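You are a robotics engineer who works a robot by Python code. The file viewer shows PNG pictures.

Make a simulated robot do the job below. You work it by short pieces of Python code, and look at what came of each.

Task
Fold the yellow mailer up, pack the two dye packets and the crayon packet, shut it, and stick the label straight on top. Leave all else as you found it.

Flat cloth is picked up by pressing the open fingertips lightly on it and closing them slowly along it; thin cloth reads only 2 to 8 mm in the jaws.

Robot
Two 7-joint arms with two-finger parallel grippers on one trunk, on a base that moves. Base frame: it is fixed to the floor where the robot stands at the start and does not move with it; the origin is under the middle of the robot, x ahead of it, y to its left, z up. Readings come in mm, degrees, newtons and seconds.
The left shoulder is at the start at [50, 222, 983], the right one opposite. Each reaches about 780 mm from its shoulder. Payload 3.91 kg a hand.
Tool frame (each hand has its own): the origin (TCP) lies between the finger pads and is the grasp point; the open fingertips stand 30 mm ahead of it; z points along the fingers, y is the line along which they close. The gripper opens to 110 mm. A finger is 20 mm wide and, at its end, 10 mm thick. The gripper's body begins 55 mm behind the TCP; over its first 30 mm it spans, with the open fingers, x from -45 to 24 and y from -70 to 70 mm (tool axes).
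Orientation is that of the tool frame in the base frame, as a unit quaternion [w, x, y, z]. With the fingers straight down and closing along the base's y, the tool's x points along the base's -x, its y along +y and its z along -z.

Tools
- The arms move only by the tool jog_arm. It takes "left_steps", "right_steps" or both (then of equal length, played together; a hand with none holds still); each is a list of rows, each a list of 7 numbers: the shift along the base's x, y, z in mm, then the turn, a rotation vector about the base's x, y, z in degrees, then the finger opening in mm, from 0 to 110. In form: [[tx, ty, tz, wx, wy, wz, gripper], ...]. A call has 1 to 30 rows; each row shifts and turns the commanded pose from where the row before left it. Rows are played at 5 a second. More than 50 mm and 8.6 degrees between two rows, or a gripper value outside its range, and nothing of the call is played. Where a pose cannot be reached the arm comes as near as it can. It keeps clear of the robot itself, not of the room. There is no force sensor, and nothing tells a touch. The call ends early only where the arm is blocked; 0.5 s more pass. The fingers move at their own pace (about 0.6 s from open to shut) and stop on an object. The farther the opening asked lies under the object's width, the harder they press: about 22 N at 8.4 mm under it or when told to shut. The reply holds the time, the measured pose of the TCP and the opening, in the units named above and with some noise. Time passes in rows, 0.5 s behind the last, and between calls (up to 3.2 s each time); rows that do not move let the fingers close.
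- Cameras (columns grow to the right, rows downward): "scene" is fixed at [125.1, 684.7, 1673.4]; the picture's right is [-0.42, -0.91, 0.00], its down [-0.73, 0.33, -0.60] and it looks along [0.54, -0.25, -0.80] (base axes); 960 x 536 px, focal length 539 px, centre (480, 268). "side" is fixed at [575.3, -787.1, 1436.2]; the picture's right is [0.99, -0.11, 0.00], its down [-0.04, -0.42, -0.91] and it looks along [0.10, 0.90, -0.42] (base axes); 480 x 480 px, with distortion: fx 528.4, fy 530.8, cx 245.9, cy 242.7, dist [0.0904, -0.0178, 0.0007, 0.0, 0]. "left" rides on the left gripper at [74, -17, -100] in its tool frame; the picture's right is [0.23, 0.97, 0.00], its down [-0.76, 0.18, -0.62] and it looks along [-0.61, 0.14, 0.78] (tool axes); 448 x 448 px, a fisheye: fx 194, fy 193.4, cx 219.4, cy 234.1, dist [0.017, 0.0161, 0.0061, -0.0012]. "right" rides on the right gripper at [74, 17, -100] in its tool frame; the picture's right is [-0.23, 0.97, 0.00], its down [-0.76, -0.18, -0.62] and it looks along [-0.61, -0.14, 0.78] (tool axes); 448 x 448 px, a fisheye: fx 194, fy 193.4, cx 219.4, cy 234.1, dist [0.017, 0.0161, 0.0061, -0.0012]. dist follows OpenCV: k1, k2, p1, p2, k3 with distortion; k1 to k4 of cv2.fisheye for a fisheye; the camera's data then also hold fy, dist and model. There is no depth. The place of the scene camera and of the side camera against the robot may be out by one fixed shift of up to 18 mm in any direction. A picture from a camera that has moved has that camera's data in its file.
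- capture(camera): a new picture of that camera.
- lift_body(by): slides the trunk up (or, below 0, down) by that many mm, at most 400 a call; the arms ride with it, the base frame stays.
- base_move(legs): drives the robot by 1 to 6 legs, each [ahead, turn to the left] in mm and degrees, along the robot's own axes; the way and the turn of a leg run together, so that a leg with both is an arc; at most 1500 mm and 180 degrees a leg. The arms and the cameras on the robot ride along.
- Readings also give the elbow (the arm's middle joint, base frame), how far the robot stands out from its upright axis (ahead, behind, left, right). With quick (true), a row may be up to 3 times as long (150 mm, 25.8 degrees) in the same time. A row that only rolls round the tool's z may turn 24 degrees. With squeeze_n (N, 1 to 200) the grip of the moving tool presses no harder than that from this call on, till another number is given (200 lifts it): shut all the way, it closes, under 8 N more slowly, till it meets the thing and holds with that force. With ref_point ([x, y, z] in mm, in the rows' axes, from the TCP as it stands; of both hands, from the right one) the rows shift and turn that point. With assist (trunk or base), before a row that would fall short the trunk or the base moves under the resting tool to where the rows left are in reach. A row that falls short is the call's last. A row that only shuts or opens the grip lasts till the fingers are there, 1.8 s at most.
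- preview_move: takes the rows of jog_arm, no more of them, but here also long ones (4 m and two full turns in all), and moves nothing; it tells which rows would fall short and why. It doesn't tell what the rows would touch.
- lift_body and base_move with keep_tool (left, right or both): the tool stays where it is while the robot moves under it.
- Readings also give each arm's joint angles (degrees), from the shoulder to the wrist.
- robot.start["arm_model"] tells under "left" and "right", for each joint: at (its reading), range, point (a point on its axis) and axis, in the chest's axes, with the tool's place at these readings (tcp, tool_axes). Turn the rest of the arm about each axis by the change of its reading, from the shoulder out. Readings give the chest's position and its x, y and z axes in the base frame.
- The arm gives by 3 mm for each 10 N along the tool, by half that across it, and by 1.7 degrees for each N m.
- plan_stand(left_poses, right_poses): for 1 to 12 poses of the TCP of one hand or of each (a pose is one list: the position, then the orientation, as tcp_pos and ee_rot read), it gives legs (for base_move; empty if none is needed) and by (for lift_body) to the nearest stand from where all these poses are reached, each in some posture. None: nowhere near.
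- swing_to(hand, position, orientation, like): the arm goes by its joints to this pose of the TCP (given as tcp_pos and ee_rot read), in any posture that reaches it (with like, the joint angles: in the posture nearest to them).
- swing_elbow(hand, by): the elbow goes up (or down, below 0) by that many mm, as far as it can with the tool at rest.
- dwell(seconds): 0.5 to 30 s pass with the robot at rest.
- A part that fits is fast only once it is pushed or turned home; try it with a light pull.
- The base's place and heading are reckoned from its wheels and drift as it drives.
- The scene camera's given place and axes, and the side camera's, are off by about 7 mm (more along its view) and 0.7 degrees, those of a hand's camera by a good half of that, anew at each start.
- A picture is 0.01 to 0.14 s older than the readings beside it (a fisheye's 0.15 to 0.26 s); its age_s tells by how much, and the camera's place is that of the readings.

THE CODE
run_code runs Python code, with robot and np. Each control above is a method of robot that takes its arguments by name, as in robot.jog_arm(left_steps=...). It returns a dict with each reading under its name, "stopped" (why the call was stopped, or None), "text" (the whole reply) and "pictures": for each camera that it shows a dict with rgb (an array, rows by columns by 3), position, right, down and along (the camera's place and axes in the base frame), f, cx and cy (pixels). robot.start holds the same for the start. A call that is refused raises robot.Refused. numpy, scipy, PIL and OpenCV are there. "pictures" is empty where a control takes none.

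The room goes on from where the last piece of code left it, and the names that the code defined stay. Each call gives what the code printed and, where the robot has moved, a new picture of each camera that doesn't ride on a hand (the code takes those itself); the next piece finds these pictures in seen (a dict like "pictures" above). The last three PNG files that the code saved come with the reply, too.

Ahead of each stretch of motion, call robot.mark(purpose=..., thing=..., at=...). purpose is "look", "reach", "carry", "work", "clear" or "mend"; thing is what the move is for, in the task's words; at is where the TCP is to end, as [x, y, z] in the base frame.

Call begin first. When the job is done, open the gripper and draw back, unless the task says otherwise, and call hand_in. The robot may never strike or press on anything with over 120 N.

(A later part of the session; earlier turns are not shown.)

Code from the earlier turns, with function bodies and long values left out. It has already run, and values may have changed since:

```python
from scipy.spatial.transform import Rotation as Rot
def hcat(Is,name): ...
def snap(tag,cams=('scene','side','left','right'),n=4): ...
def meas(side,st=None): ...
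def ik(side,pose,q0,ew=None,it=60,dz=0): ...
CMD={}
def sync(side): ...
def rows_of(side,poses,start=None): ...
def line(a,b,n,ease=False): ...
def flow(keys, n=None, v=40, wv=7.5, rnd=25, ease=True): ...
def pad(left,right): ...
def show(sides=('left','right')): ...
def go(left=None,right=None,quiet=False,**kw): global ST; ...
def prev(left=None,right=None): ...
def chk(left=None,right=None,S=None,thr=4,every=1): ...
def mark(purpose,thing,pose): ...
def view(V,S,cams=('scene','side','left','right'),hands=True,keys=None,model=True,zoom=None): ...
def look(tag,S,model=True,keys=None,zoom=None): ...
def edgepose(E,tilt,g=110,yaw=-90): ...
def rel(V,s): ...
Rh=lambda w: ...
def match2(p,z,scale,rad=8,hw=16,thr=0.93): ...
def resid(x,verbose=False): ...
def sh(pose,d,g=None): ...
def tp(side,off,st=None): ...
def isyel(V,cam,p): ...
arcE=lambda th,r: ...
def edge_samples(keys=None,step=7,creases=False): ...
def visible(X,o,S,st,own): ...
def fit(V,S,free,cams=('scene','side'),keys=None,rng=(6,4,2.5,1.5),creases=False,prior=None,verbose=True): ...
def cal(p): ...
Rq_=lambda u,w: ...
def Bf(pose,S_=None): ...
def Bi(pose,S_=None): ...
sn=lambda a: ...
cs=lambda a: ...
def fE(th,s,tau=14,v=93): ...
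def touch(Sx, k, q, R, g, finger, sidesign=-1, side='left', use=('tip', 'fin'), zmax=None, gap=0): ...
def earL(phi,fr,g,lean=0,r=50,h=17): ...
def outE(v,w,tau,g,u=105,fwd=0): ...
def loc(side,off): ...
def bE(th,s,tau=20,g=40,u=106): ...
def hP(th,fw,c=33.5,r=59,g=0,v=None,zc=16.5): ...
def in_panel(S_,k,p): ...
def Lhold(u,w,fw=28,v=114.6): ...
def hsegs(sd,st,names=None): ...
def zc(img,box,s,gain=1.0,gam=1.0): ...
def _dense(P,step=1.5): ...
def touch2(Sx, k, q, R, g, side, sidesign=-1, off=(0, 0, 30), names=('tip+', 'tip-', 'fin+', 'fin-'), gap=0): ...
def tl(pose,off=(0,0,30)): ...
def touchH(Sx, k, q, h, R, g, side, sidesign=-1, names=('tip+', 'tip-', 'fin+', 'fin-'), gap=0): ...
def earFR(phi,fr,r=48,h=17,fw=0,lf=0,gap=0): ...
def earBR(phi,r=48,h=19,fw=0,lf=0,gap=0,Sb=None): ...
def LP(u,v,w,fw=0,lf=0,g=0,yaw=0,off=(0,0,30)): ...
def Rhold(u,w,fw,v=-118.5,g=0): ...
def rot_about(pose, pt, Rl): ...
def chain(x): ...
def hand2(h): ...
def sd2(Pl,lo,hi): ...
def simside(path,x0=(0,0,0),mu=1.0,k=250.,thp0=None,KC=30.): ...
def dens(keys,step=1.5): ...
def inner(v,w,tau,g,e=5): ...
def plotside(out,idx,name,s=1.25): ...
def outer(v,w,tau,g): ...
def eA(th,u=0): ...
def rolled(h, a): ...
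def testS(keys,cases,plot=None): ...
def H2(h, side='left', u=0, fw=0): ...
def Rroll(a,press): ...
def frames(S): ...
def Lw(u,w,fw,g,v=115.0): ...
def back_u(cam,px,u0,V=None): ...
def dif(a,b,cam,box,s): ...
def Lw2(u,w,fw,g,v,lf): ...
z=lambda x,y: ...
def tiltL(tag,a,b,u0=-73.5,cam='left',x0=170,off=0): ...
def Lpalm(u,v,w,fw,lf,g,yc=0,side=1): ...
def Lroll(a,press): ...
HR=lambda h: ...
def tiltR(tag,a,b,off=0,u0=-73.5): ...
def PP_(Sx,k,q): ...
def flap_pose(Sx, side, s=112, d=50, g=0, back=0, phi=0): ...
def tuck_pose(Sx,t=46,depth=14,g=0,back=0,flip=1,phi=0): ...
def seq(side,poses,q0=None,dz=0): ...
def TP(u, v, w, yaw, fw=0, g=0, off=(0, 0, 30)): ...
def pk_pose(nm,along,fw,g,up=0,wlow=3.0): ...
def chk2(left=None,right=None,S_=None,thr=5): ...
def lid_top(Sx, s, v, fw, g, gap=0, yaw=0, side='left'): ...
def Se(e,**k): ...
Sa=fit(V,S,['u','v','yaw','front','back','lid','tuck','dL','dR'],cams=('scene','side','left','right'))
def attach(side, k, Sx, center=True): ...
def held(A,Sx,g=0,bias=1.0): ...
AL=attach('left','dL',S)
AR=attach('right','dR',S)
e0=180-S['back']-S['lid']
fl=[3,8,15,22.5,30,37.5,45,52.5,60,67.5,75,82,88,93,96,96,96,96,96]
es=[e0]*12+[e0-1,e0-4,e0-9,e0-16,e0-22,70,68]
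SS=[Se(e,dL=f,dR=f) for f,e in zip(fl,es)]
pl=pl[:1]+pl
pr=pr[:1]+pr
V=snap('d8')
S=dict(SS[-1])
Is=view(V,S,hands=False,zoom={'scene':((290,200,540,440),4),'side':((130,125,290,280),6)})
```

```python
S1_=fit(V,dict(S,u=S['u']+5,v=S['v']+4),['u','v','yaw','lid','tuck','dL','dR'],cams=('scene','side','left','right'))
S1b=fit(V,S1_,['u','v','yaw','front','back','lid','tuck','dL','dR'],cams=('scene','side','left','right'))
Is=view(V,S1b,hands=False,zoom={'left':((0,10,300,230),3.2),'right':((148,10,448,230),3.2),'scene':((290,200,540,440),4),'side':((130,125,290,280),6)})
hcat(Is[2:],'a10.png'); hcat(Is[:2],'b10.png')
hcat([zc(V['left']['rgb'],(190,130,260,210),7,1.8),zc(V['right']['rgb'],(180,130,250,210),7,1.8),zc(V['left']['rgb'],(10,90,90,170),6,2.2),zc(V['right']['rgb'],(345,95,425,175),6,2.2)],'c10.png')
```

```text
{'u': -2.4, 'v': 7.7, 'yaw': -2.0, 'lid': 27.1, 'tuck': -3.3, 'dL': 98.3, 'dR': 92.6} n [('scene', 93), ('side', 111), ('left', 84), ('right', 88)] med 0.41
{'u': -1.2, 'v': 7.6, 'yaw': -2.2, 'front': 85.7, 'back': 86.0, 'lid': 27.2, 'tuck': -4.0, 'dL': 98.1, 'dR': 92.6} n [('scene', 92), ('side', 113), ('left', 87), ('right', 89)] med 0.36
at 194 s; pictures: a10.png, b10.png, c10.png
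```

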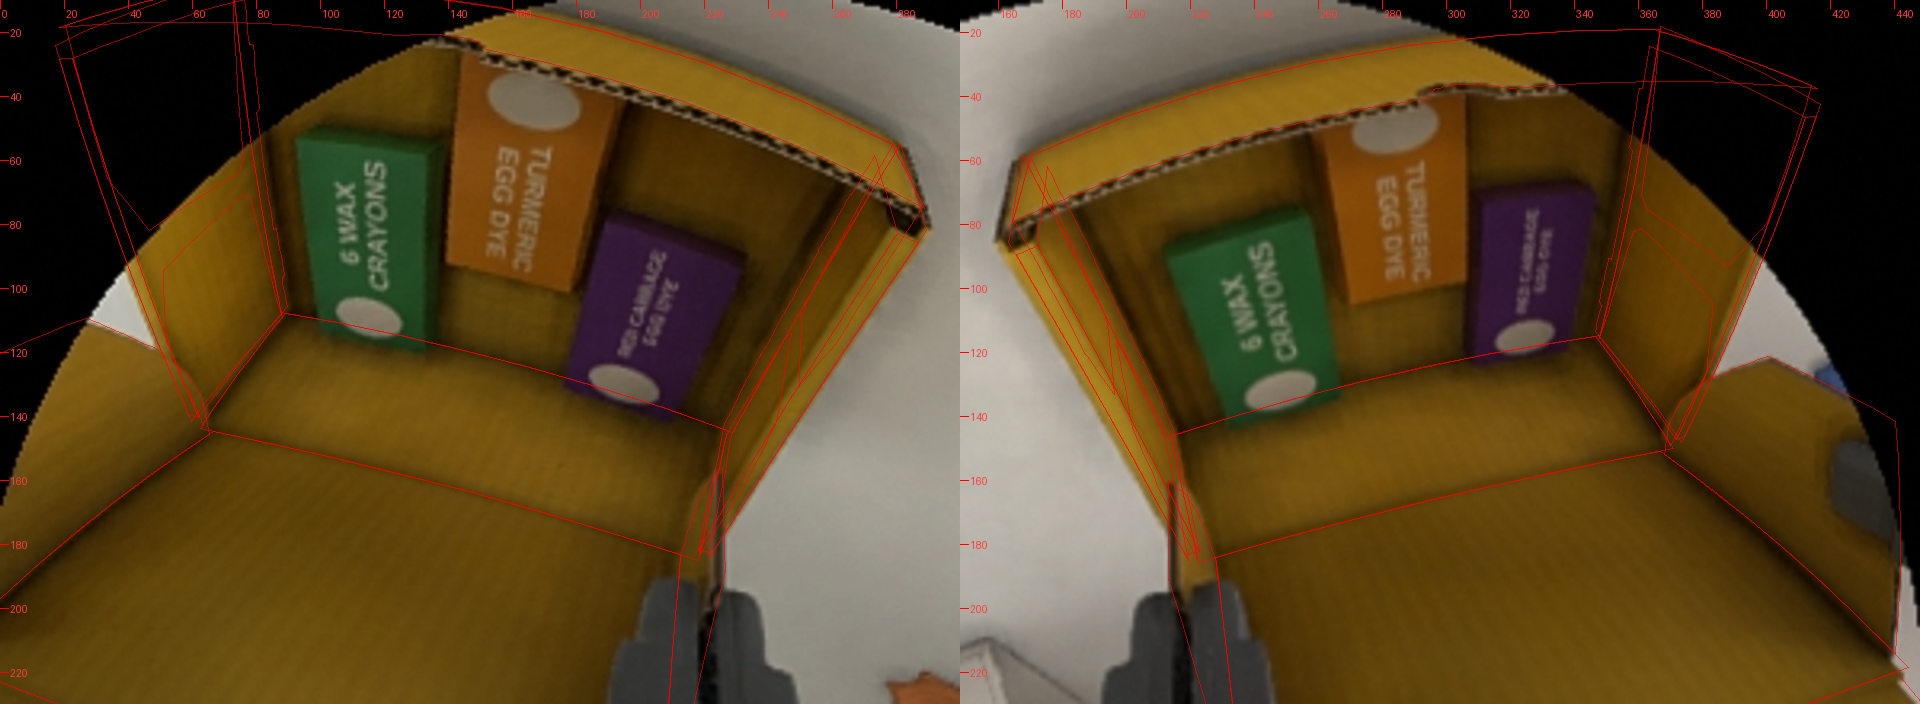

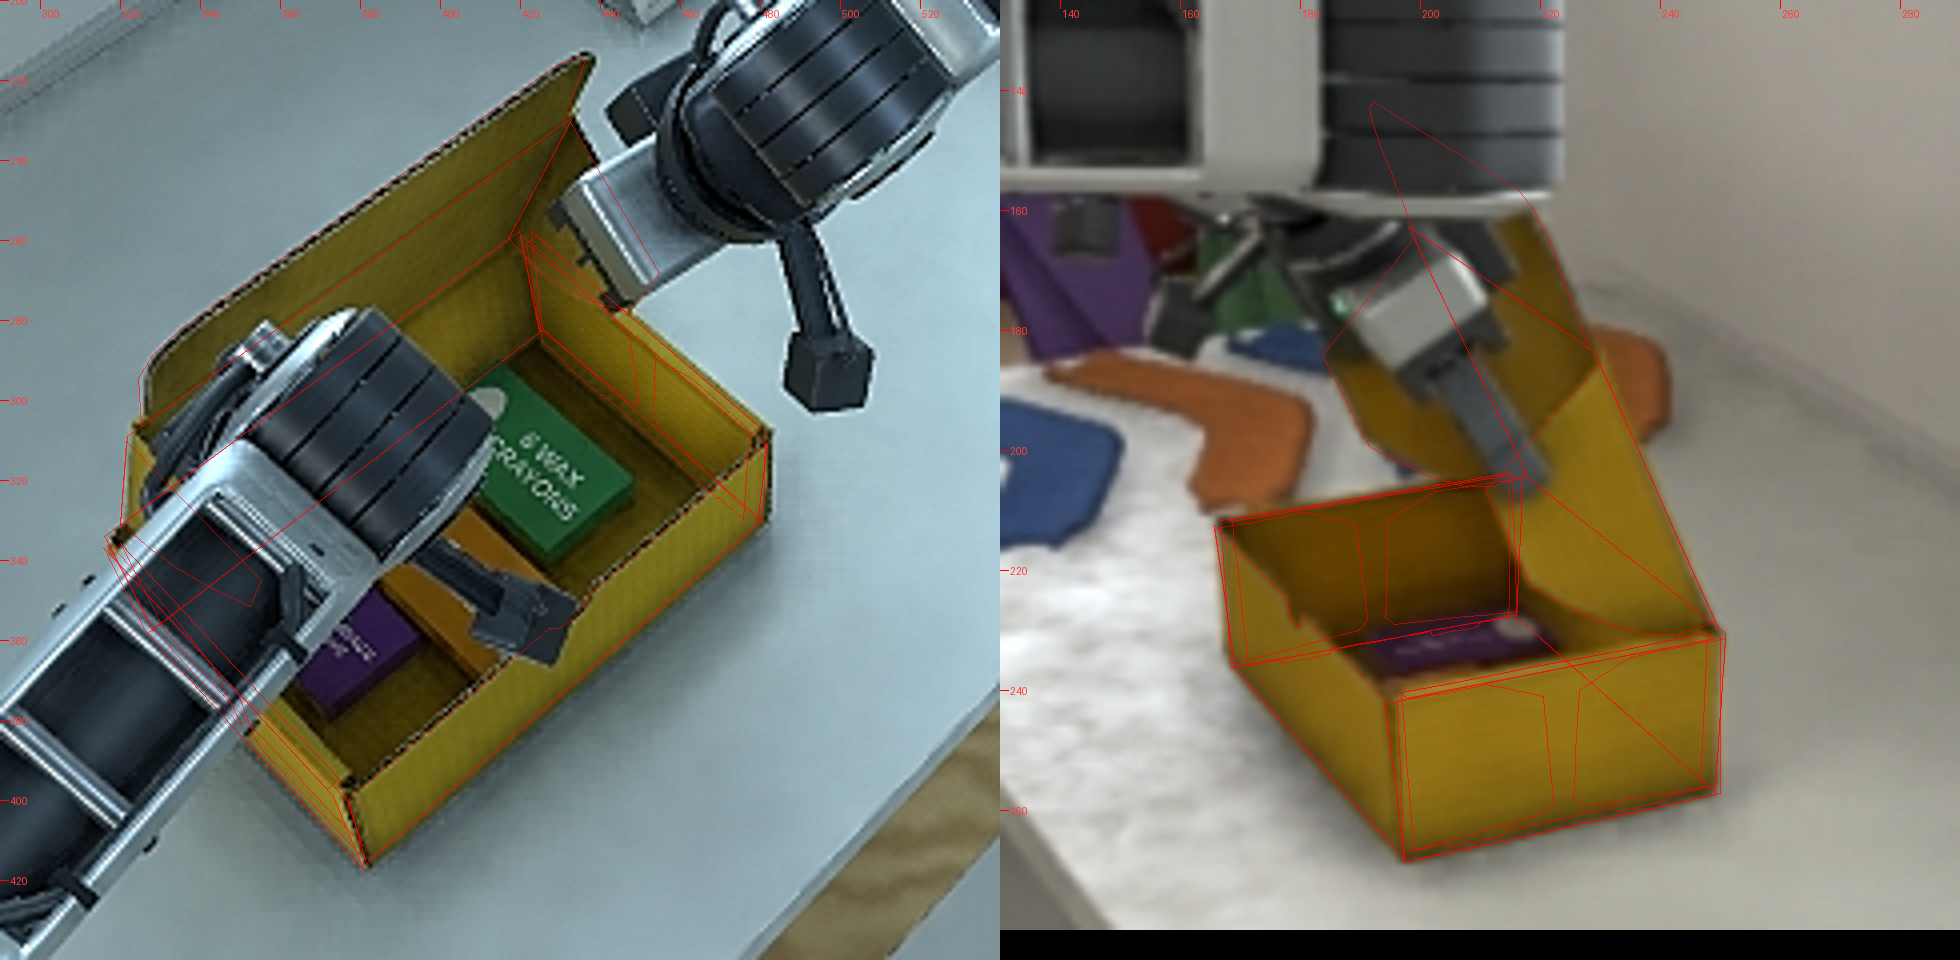

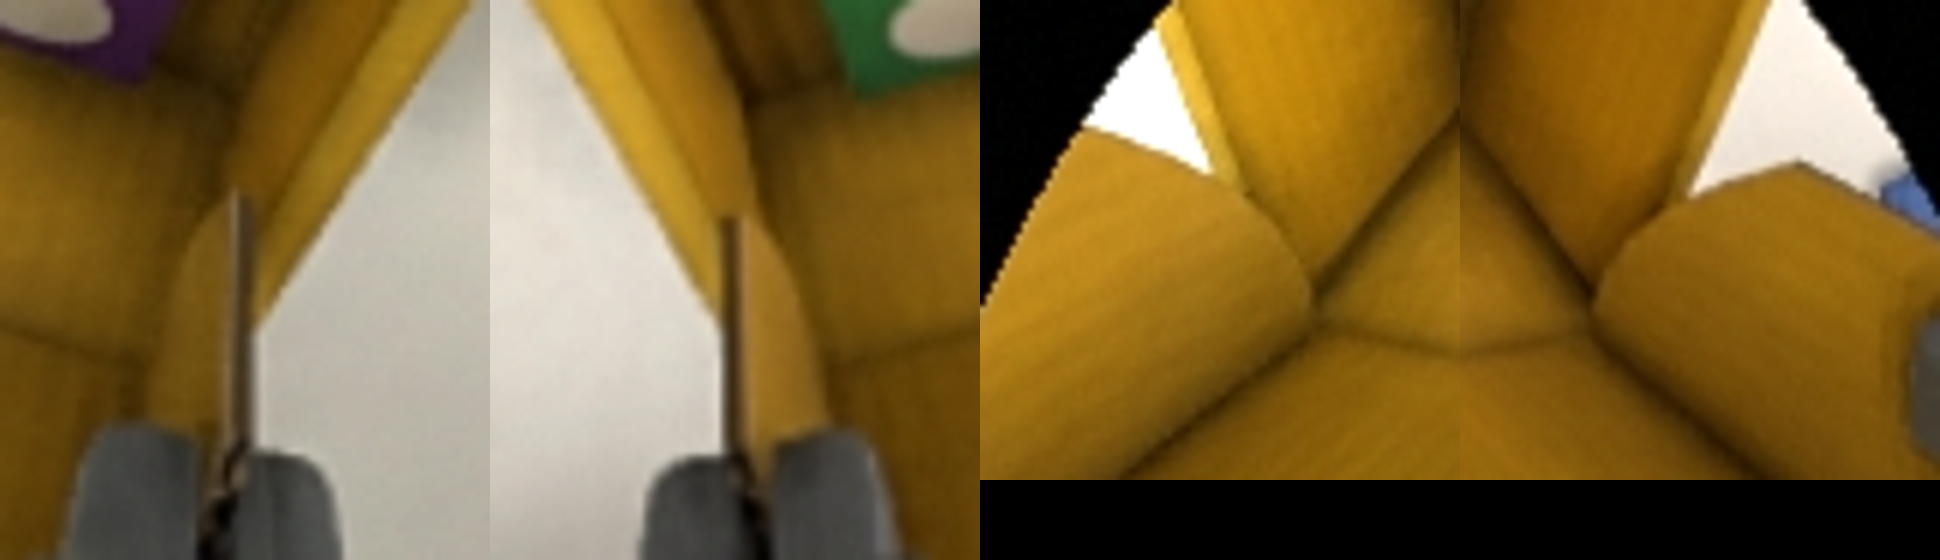

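```python
S=dict(S1b,u=-2.0,yaw=-2.0)
AL=attach('left','lid',S,center=False); AR=attach('right','lid',S,center=False)
e0=180-S['back']-S['lid']; print(e0)
es=[e0-2,e0-6,e0-11,e0-16,e0-21,e0-25,e0-28,e0-29.5]
SS=[Se(e) for e in es]
pl=[held(AL,s) for s in SS]; pr=[held(AR,s) for s in SS]
chk2(pl,pr,SS,thr=8); prev(pl,pr)
```

```text
66.75
rows 8 8 hands ((76.3, 'body/body'), 1) {'l:tip+/dL': (-3.5, 4), 'l:tip-/dL': (1.6, 0), 'l:fin+/dL': (3.6, 0), 'l:fin-/dL': (4.4, 0), 'r:tip+/dR': (-1.0, 7), 'r:tip-/dR': (-1.7, 2), 'r:fin+/dR': (5.5, 0), 'r:fin-/dR': (5.5, 0)}
every row is in reach
at 194 s; pictures: scene, side
```

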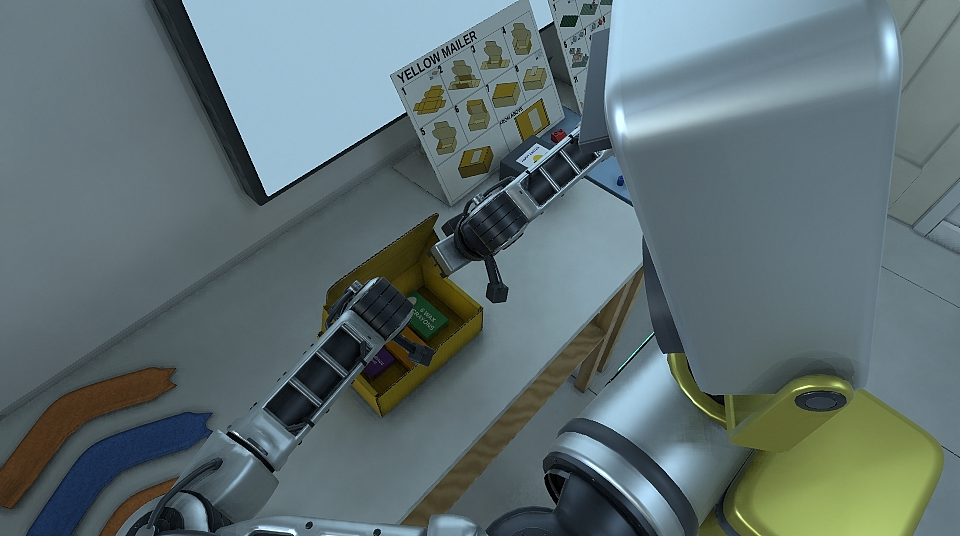

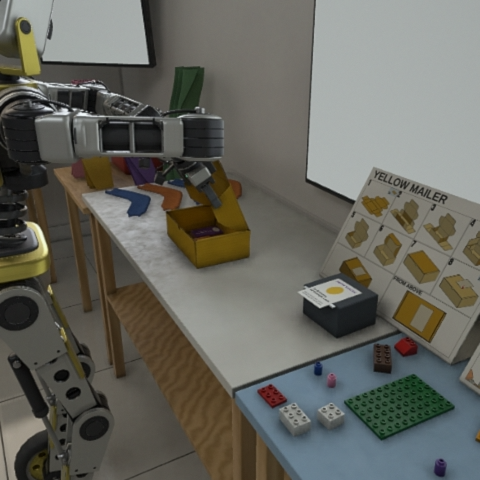

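```python
mark('work','lid of the yellow mailer',pr[-1])
go(pl,pr)
V=snap('d9')
S=fit(V,SS[-1],['u','v','yaw','lid','tuck','dL','dR'],cams=('scene','side','left','right'))
hcat([zc(V['left']['rgb'],(0,0,448,448),2,1.6),zc(V['right']['rgb'],(0,0,448,448),2,1.6)],'a11.png')
Is=view(V,S,hands=False,zoom={'scene':((290,200,540,440),4),'side':((130,125,290,280),6)})
hcat(Is[:2],'b11.png')
```

```text
["left joints allow a turn about the tool's z of: [320.0, -130.0]", "right joints allow a turn about the tool's z of: [120.0, -330.0]"]
t 195.8 chest [-483.  -16.  419.]
left tcp [-62.9 105.9 122. ] err [ 0.1 -1.3 -0.9] rot err [ 0.1 -0.6 -0.6] g 2.5 q [61, 43, -107, 127, -10, -87, 111] elb [-219.  386.  300.]
right tcp [-70.1 -95.2 122.3] err [ 3.  -0.4  0.6] rot err [ 0.  -0.2  0.2] g 2.1 q [77, 20, -122, 120, 4, -94, 126] elb [-172. -342.  343.]
{'u': -1.2, 'v': 6.0, 'yaw': -1.9, 'lid': 54.7, 'tuck': 3.9, 'dL': 97.7, 'dR': 94.8} n [('scene', 94), ('side', 51), ('left', 54), ('right', 54)] med 0.34
at 196 s; pictures: scene, side, a11.png, b11.png
```

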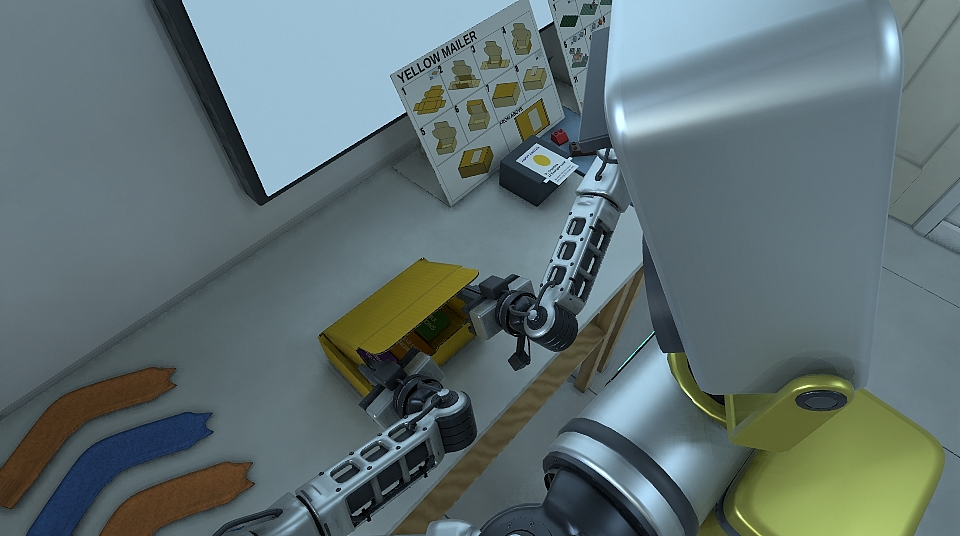

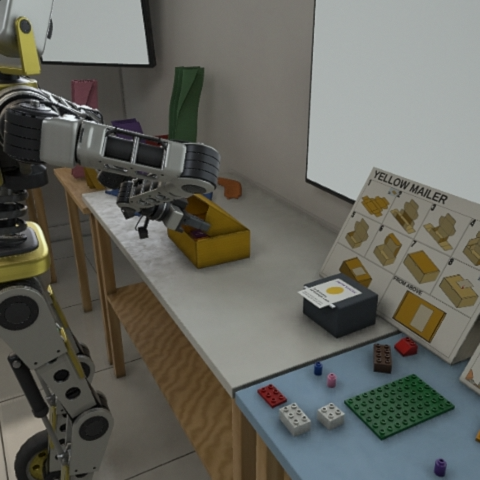

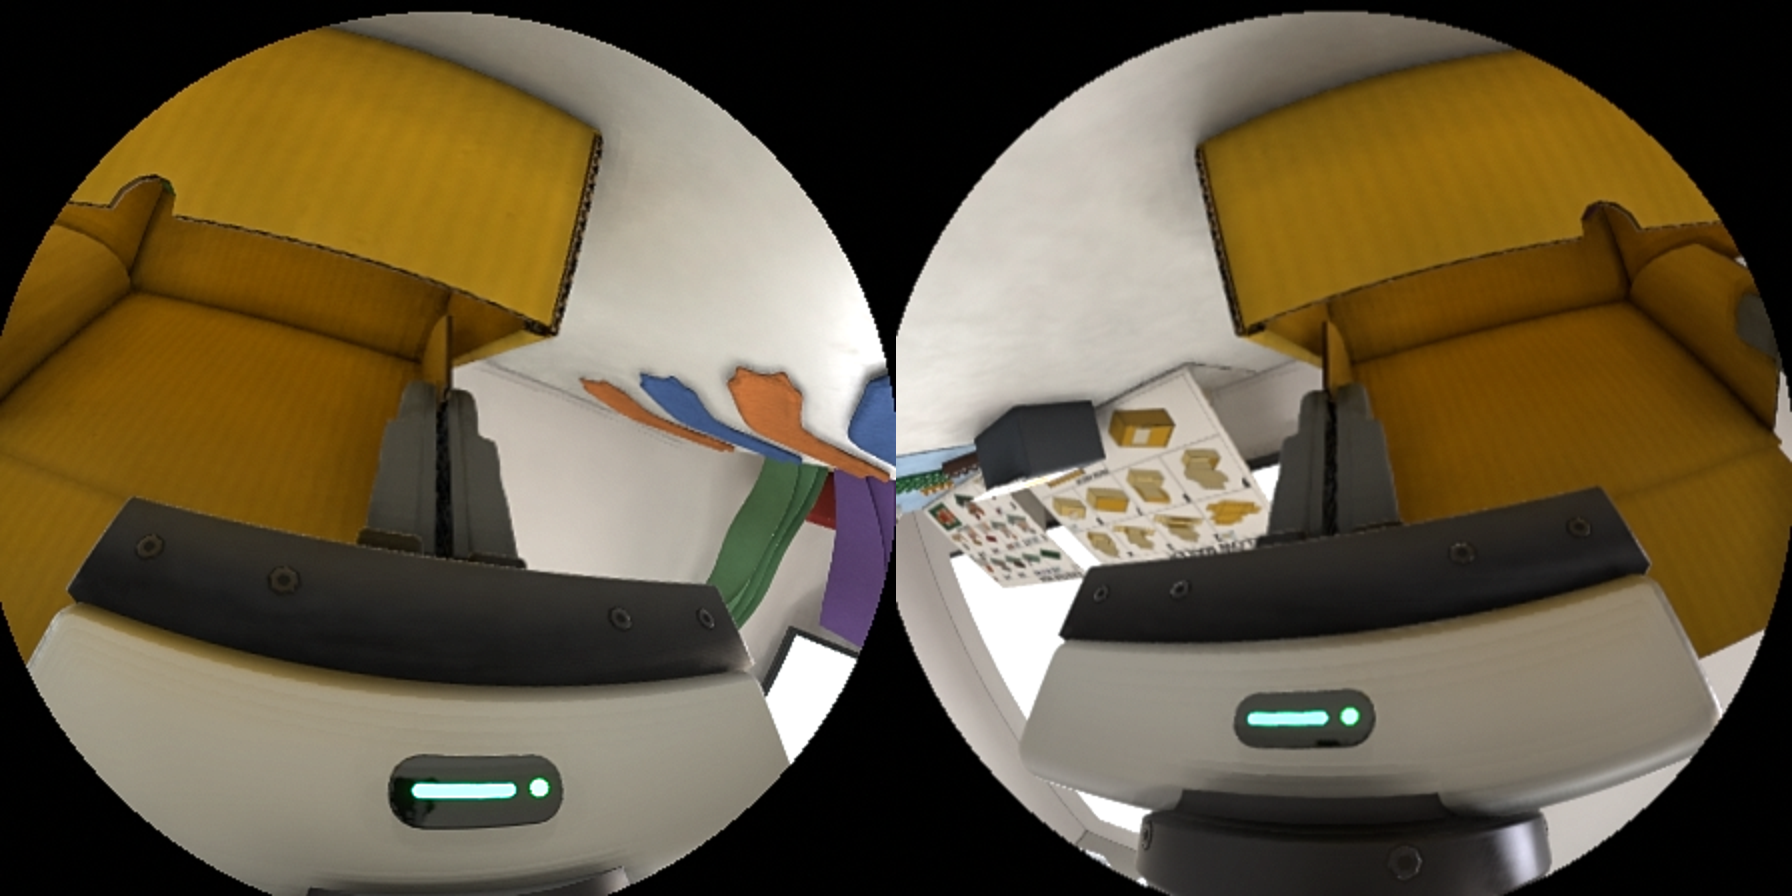

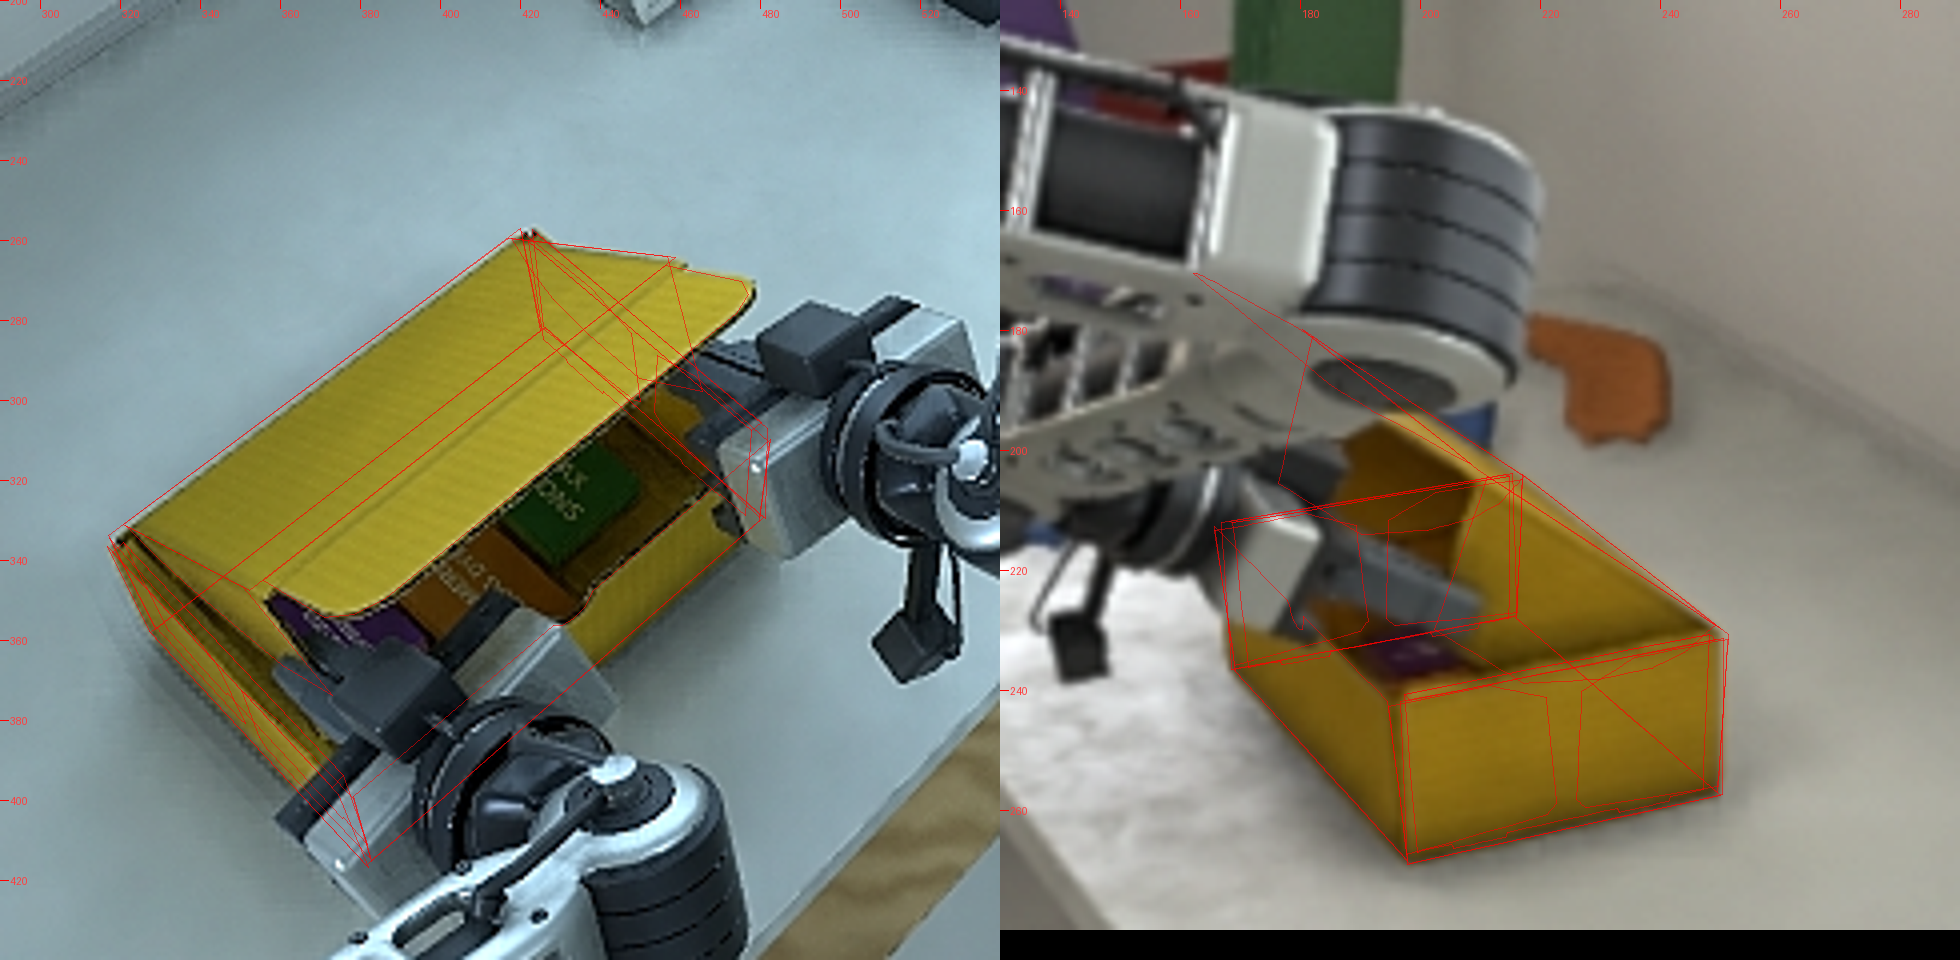

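```python
Sb=fit(V,dict(S,u=-3,back=89,lid=53,tuck=0),['u','v','yaw','front','back','lid','tuck','dL','dR'],cams=('scene','side','left','right'),creases=True)
Sc=fit(V,dict(S,u=-3,back=89,lid=53,tuck=0),['u','v','yaw','front','back','lid','tuck','dL','dR'],cams=('scene','side','left','right'))
Is=view(V,Sb,hands=False,zoom={'left':((0,10,320,280),3.0),'right':((128,10,448,280),3.0),'scene':((300,240,500,430),5),'side':((150,175,270,280),8)})
hcat(Is[2:],'a12.png'); hcat(Is[:2],'b12.png')
```

```text
{'u': -2.3, 'v': 5.4, 'yaw': -1.6, 'front': 86.5, 'back': 87.5, 'lid': 54.4, 'tuck': -1.9, 'dL': 98.0, 'dR': 96.2} n [('scene', 352), ('side', 335), ('left', 232), ('right', 264)] med 0.28
{'u': -3.1, 'v': 5.3, 'yaw': -1.5, 'front': 87.1, 'back': 87.3, 'lid': 53.3, 'tuck': 1.3, 'dL': 97.4, 'dR': 96.0} n [('scene', 92), ('side', 56), ('left', 53), ('right', 60)] med 0.29
at 196 s; pictures: a12.png, b12.png
```

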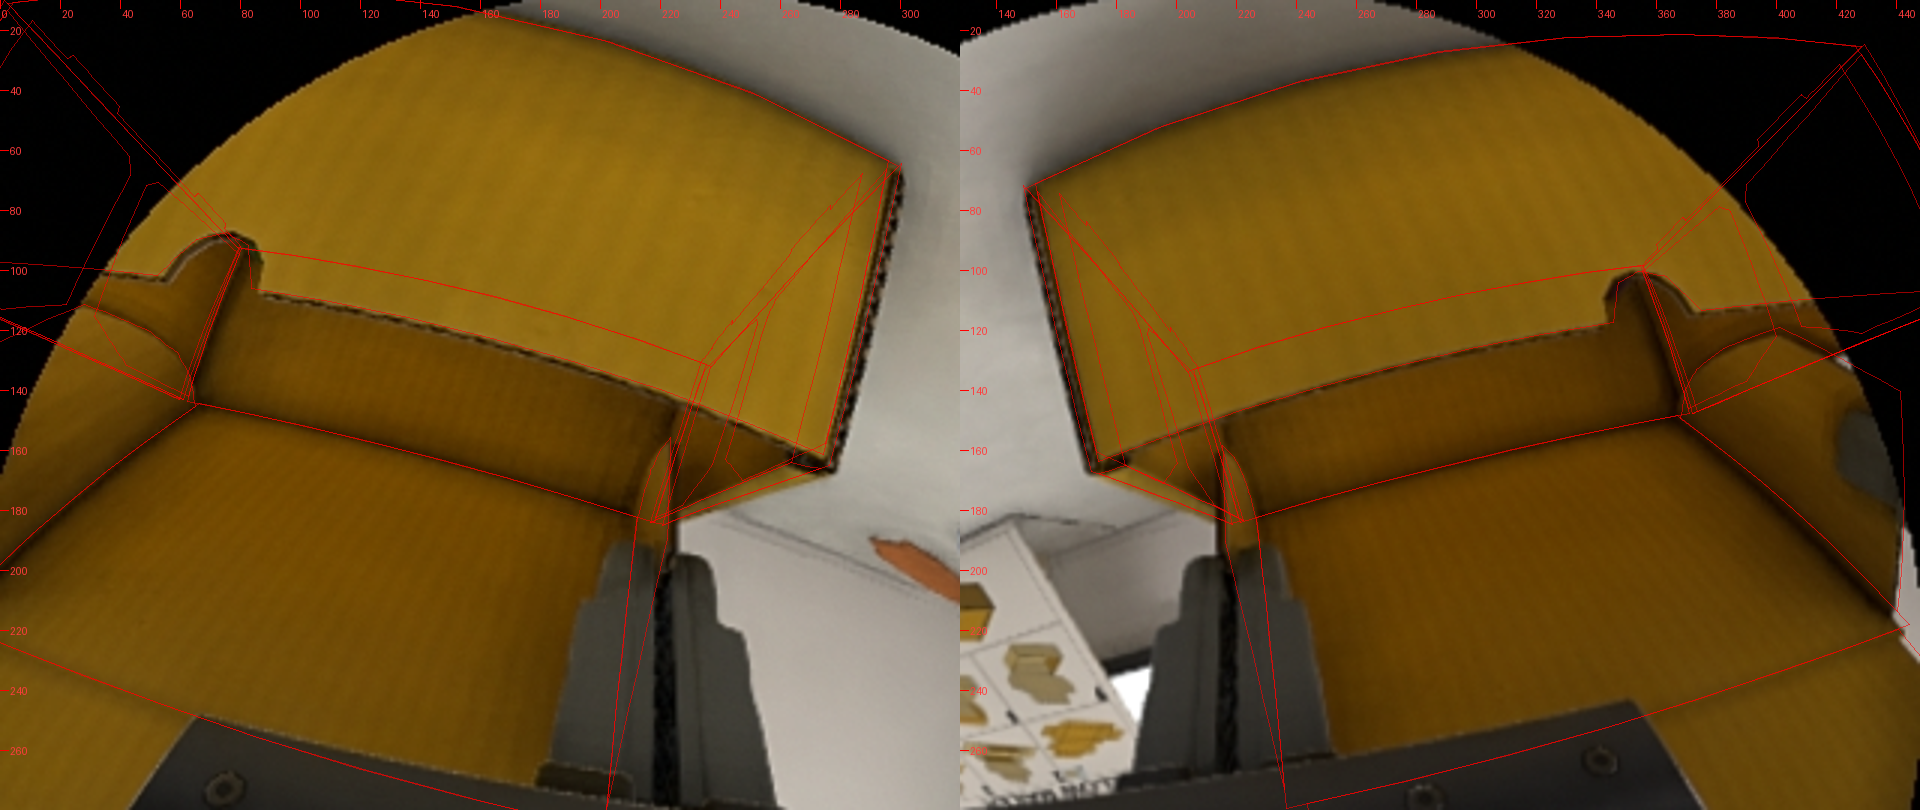

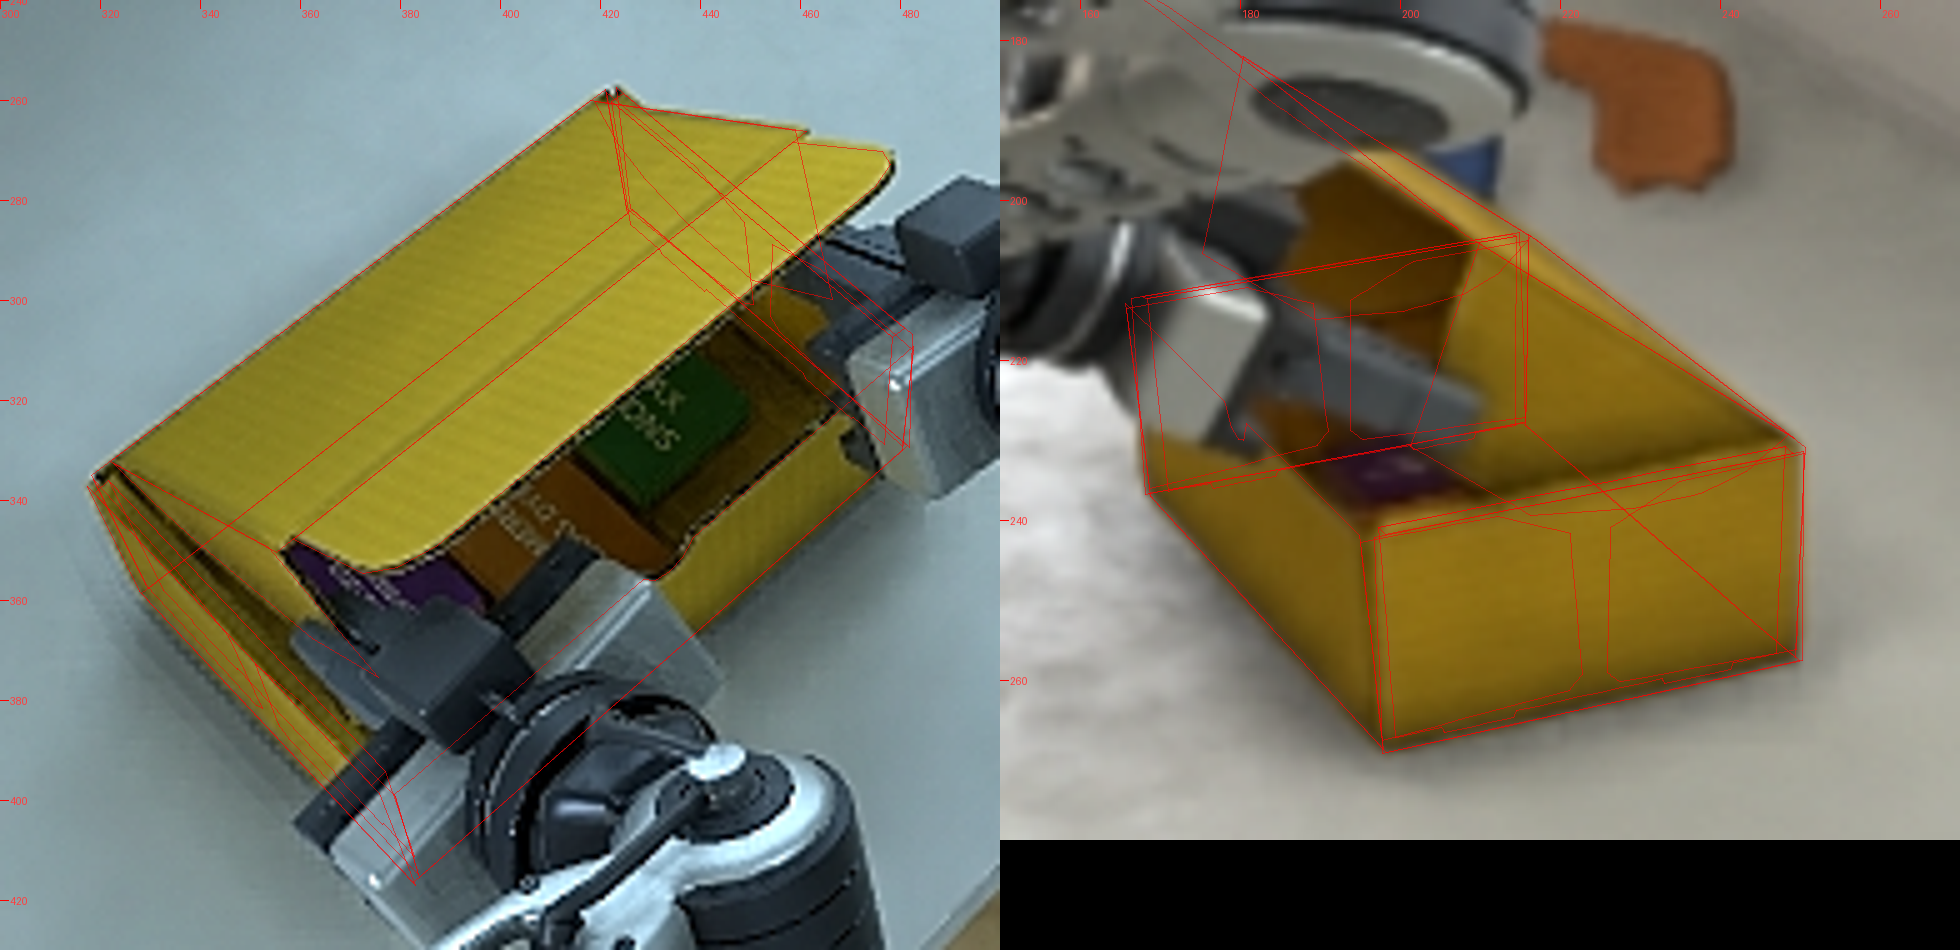

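```python
S=dict(Sb,u=-2.6,front=86.8,lid=54.0,tuck=-0.5)
R0_=CMD['right']
r1=sh(R0_,(0,-4,0),22)
r2=(r1[0]-r1[1][:,2]*36+np.array([0,-4,0]),r1[1],24)
Sx=dict(S,dR=89)
tP=tuck_pose(Sx,t=48,depth=11,g=30,flip=-1); tPb=tuck_pose(Sx,t=48,depth=11,g=32,flip=-1,back=32)
mid=line(r2,tPb,2)[0]; mid=(np.array([-118,-172,172.]),mid[1],30)
pr=[r1]*3+flow([r1,r2,mid,tPb,tP],v=36,wv=7.9)
chk2(None,pr,Sx,thr=9); prev(None,pr)
print(np.array([tl(p) for p in pr]).tolist())
ee=38.5
fold=[tuck_pose(Se(ee,tuck=t),t=48,depth=11,flip=-1) for t in(25,50,75,100)]+[tuck_pose(Se(24,tuck=100),t=48,depth=11,flip=-1)]
prev(None,pr[2::2]+[pr[-1]]+fold)
```

```text
rows 0 22 hands ((80.3, 'body/body'), 0) {'r:tip-/dR': (6.5, 0)}
every row is in reach
[[-41.6, -106.8, 106.5], [-41.6, -106.8, 106.5], [-41.6, -106.8, 106.5], [-59.0, -108.6, 116.9], [-72.4, -113.7, 128.0], [-73.5, -120.2, 134.1], [-74.7, -126.6, 140.1], [-76.2, -132.9, 146.0], [-78.3, -139.3, 151.9], [-80.7, -145.6, 157.6], [-83.5, -152.1, 163.1], [-86.4, -157.9, 168.5], [-86.2, -156.9, 173.6], [-84.1, -151.3, 178.5], [-82.2, -145.9, 183.1], [-80.5, -140.8, 187.4], [-79.0, -136.0, 191.5], [-77.7, -131.6, 195.4], [-76.4, -127.5, 199.0], [-75.2, -120.6, 202.0], [-74.8, -103.5, 202.9], [-74.8, -91.0, 202.9]]
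every row is in reach
at 196 s; pictures: scene, side
```

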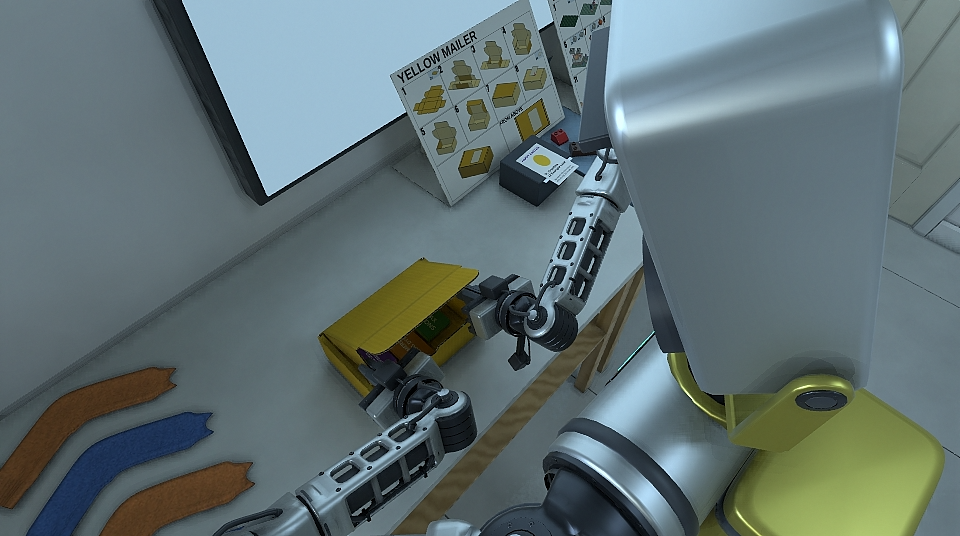

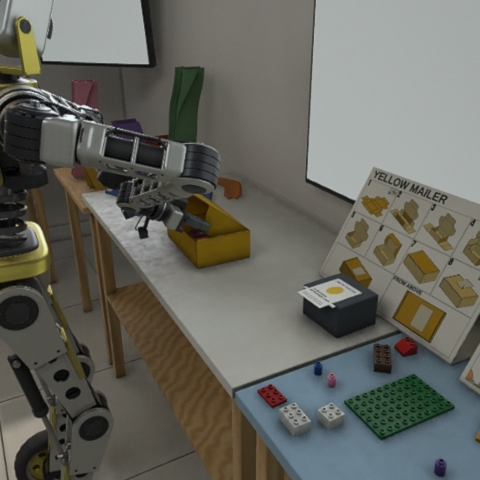

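```python
pr=[r1]*3+flow([r1,r2,mid,tuck_pose(Sx,t=48,depth=11,g=32,flip=-1,back=24)],v=36,wv=7.9)
AL=attach('left','dL',S,center=False)
pl=[held(AL,dict(S,dL=S['dL']-d)) for d in(0,1.5,3.5,5)]
chk2(None,pr,Sx,thr=9)
mark('reach','tuck flap of the yellow mailer',tP)
go(pl,pr)
V=snap('d10')
S=fit(V,dict(S,dL=92.5,dR=89.5),['u','v','yaw','back','lid','tuck'],cams=('scene','side','left','right'),creases=True)
Is=view(V,S,hands=False,zoom={'left':((0,10,320,280),3.0),'right':((40,30,400,310),2.8),'scene':((300,240,500,430),5),'side':((150,160,270,280),8)})
hcat(Is[2:],'a13.png'); hcat(Is[:2],'b13.png')
```

```text
rows 0 21 hands ((80.3, 'body/body'), 0) {'r:tip-/dR': (6.5, 0)}
["left joints allow a turn about the tool's z of: [310.0, -140.0]", "right joints allow a turn about the tool's z of: [10.0, -340.0]"]
t 200.2 chest [-483.  -16.  417.]
left tcp [-61.7 112.2 121.8] err [ 1.6  0.1 -0.7] rot err [ 0.  -0.6 -0.1] g 2.0 q [63, 44, -110, 128, -10, -86, 108] elb [-215.  385.  310.]
right tcp [ -80.8 -139.6  202.6] err [ 0.7 -2.1 -0.3] rot err [-0.  -0.1  0. ] g 30.9 q [90, 49, -134, 95, -148, -58, 164] elb [-245. -464.  400.]
{'u': -1.1, 'v': 7.2, 'yaw': -0.9, 'back': 86.8, 'lid': 55.1, 'tuck': -2.1} n [('scene', 423), ('side', 208), ('left', 142), ('right', 25)] med 0.28
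at 200 s; pictures: scene, side, a13.png, b13.png
```

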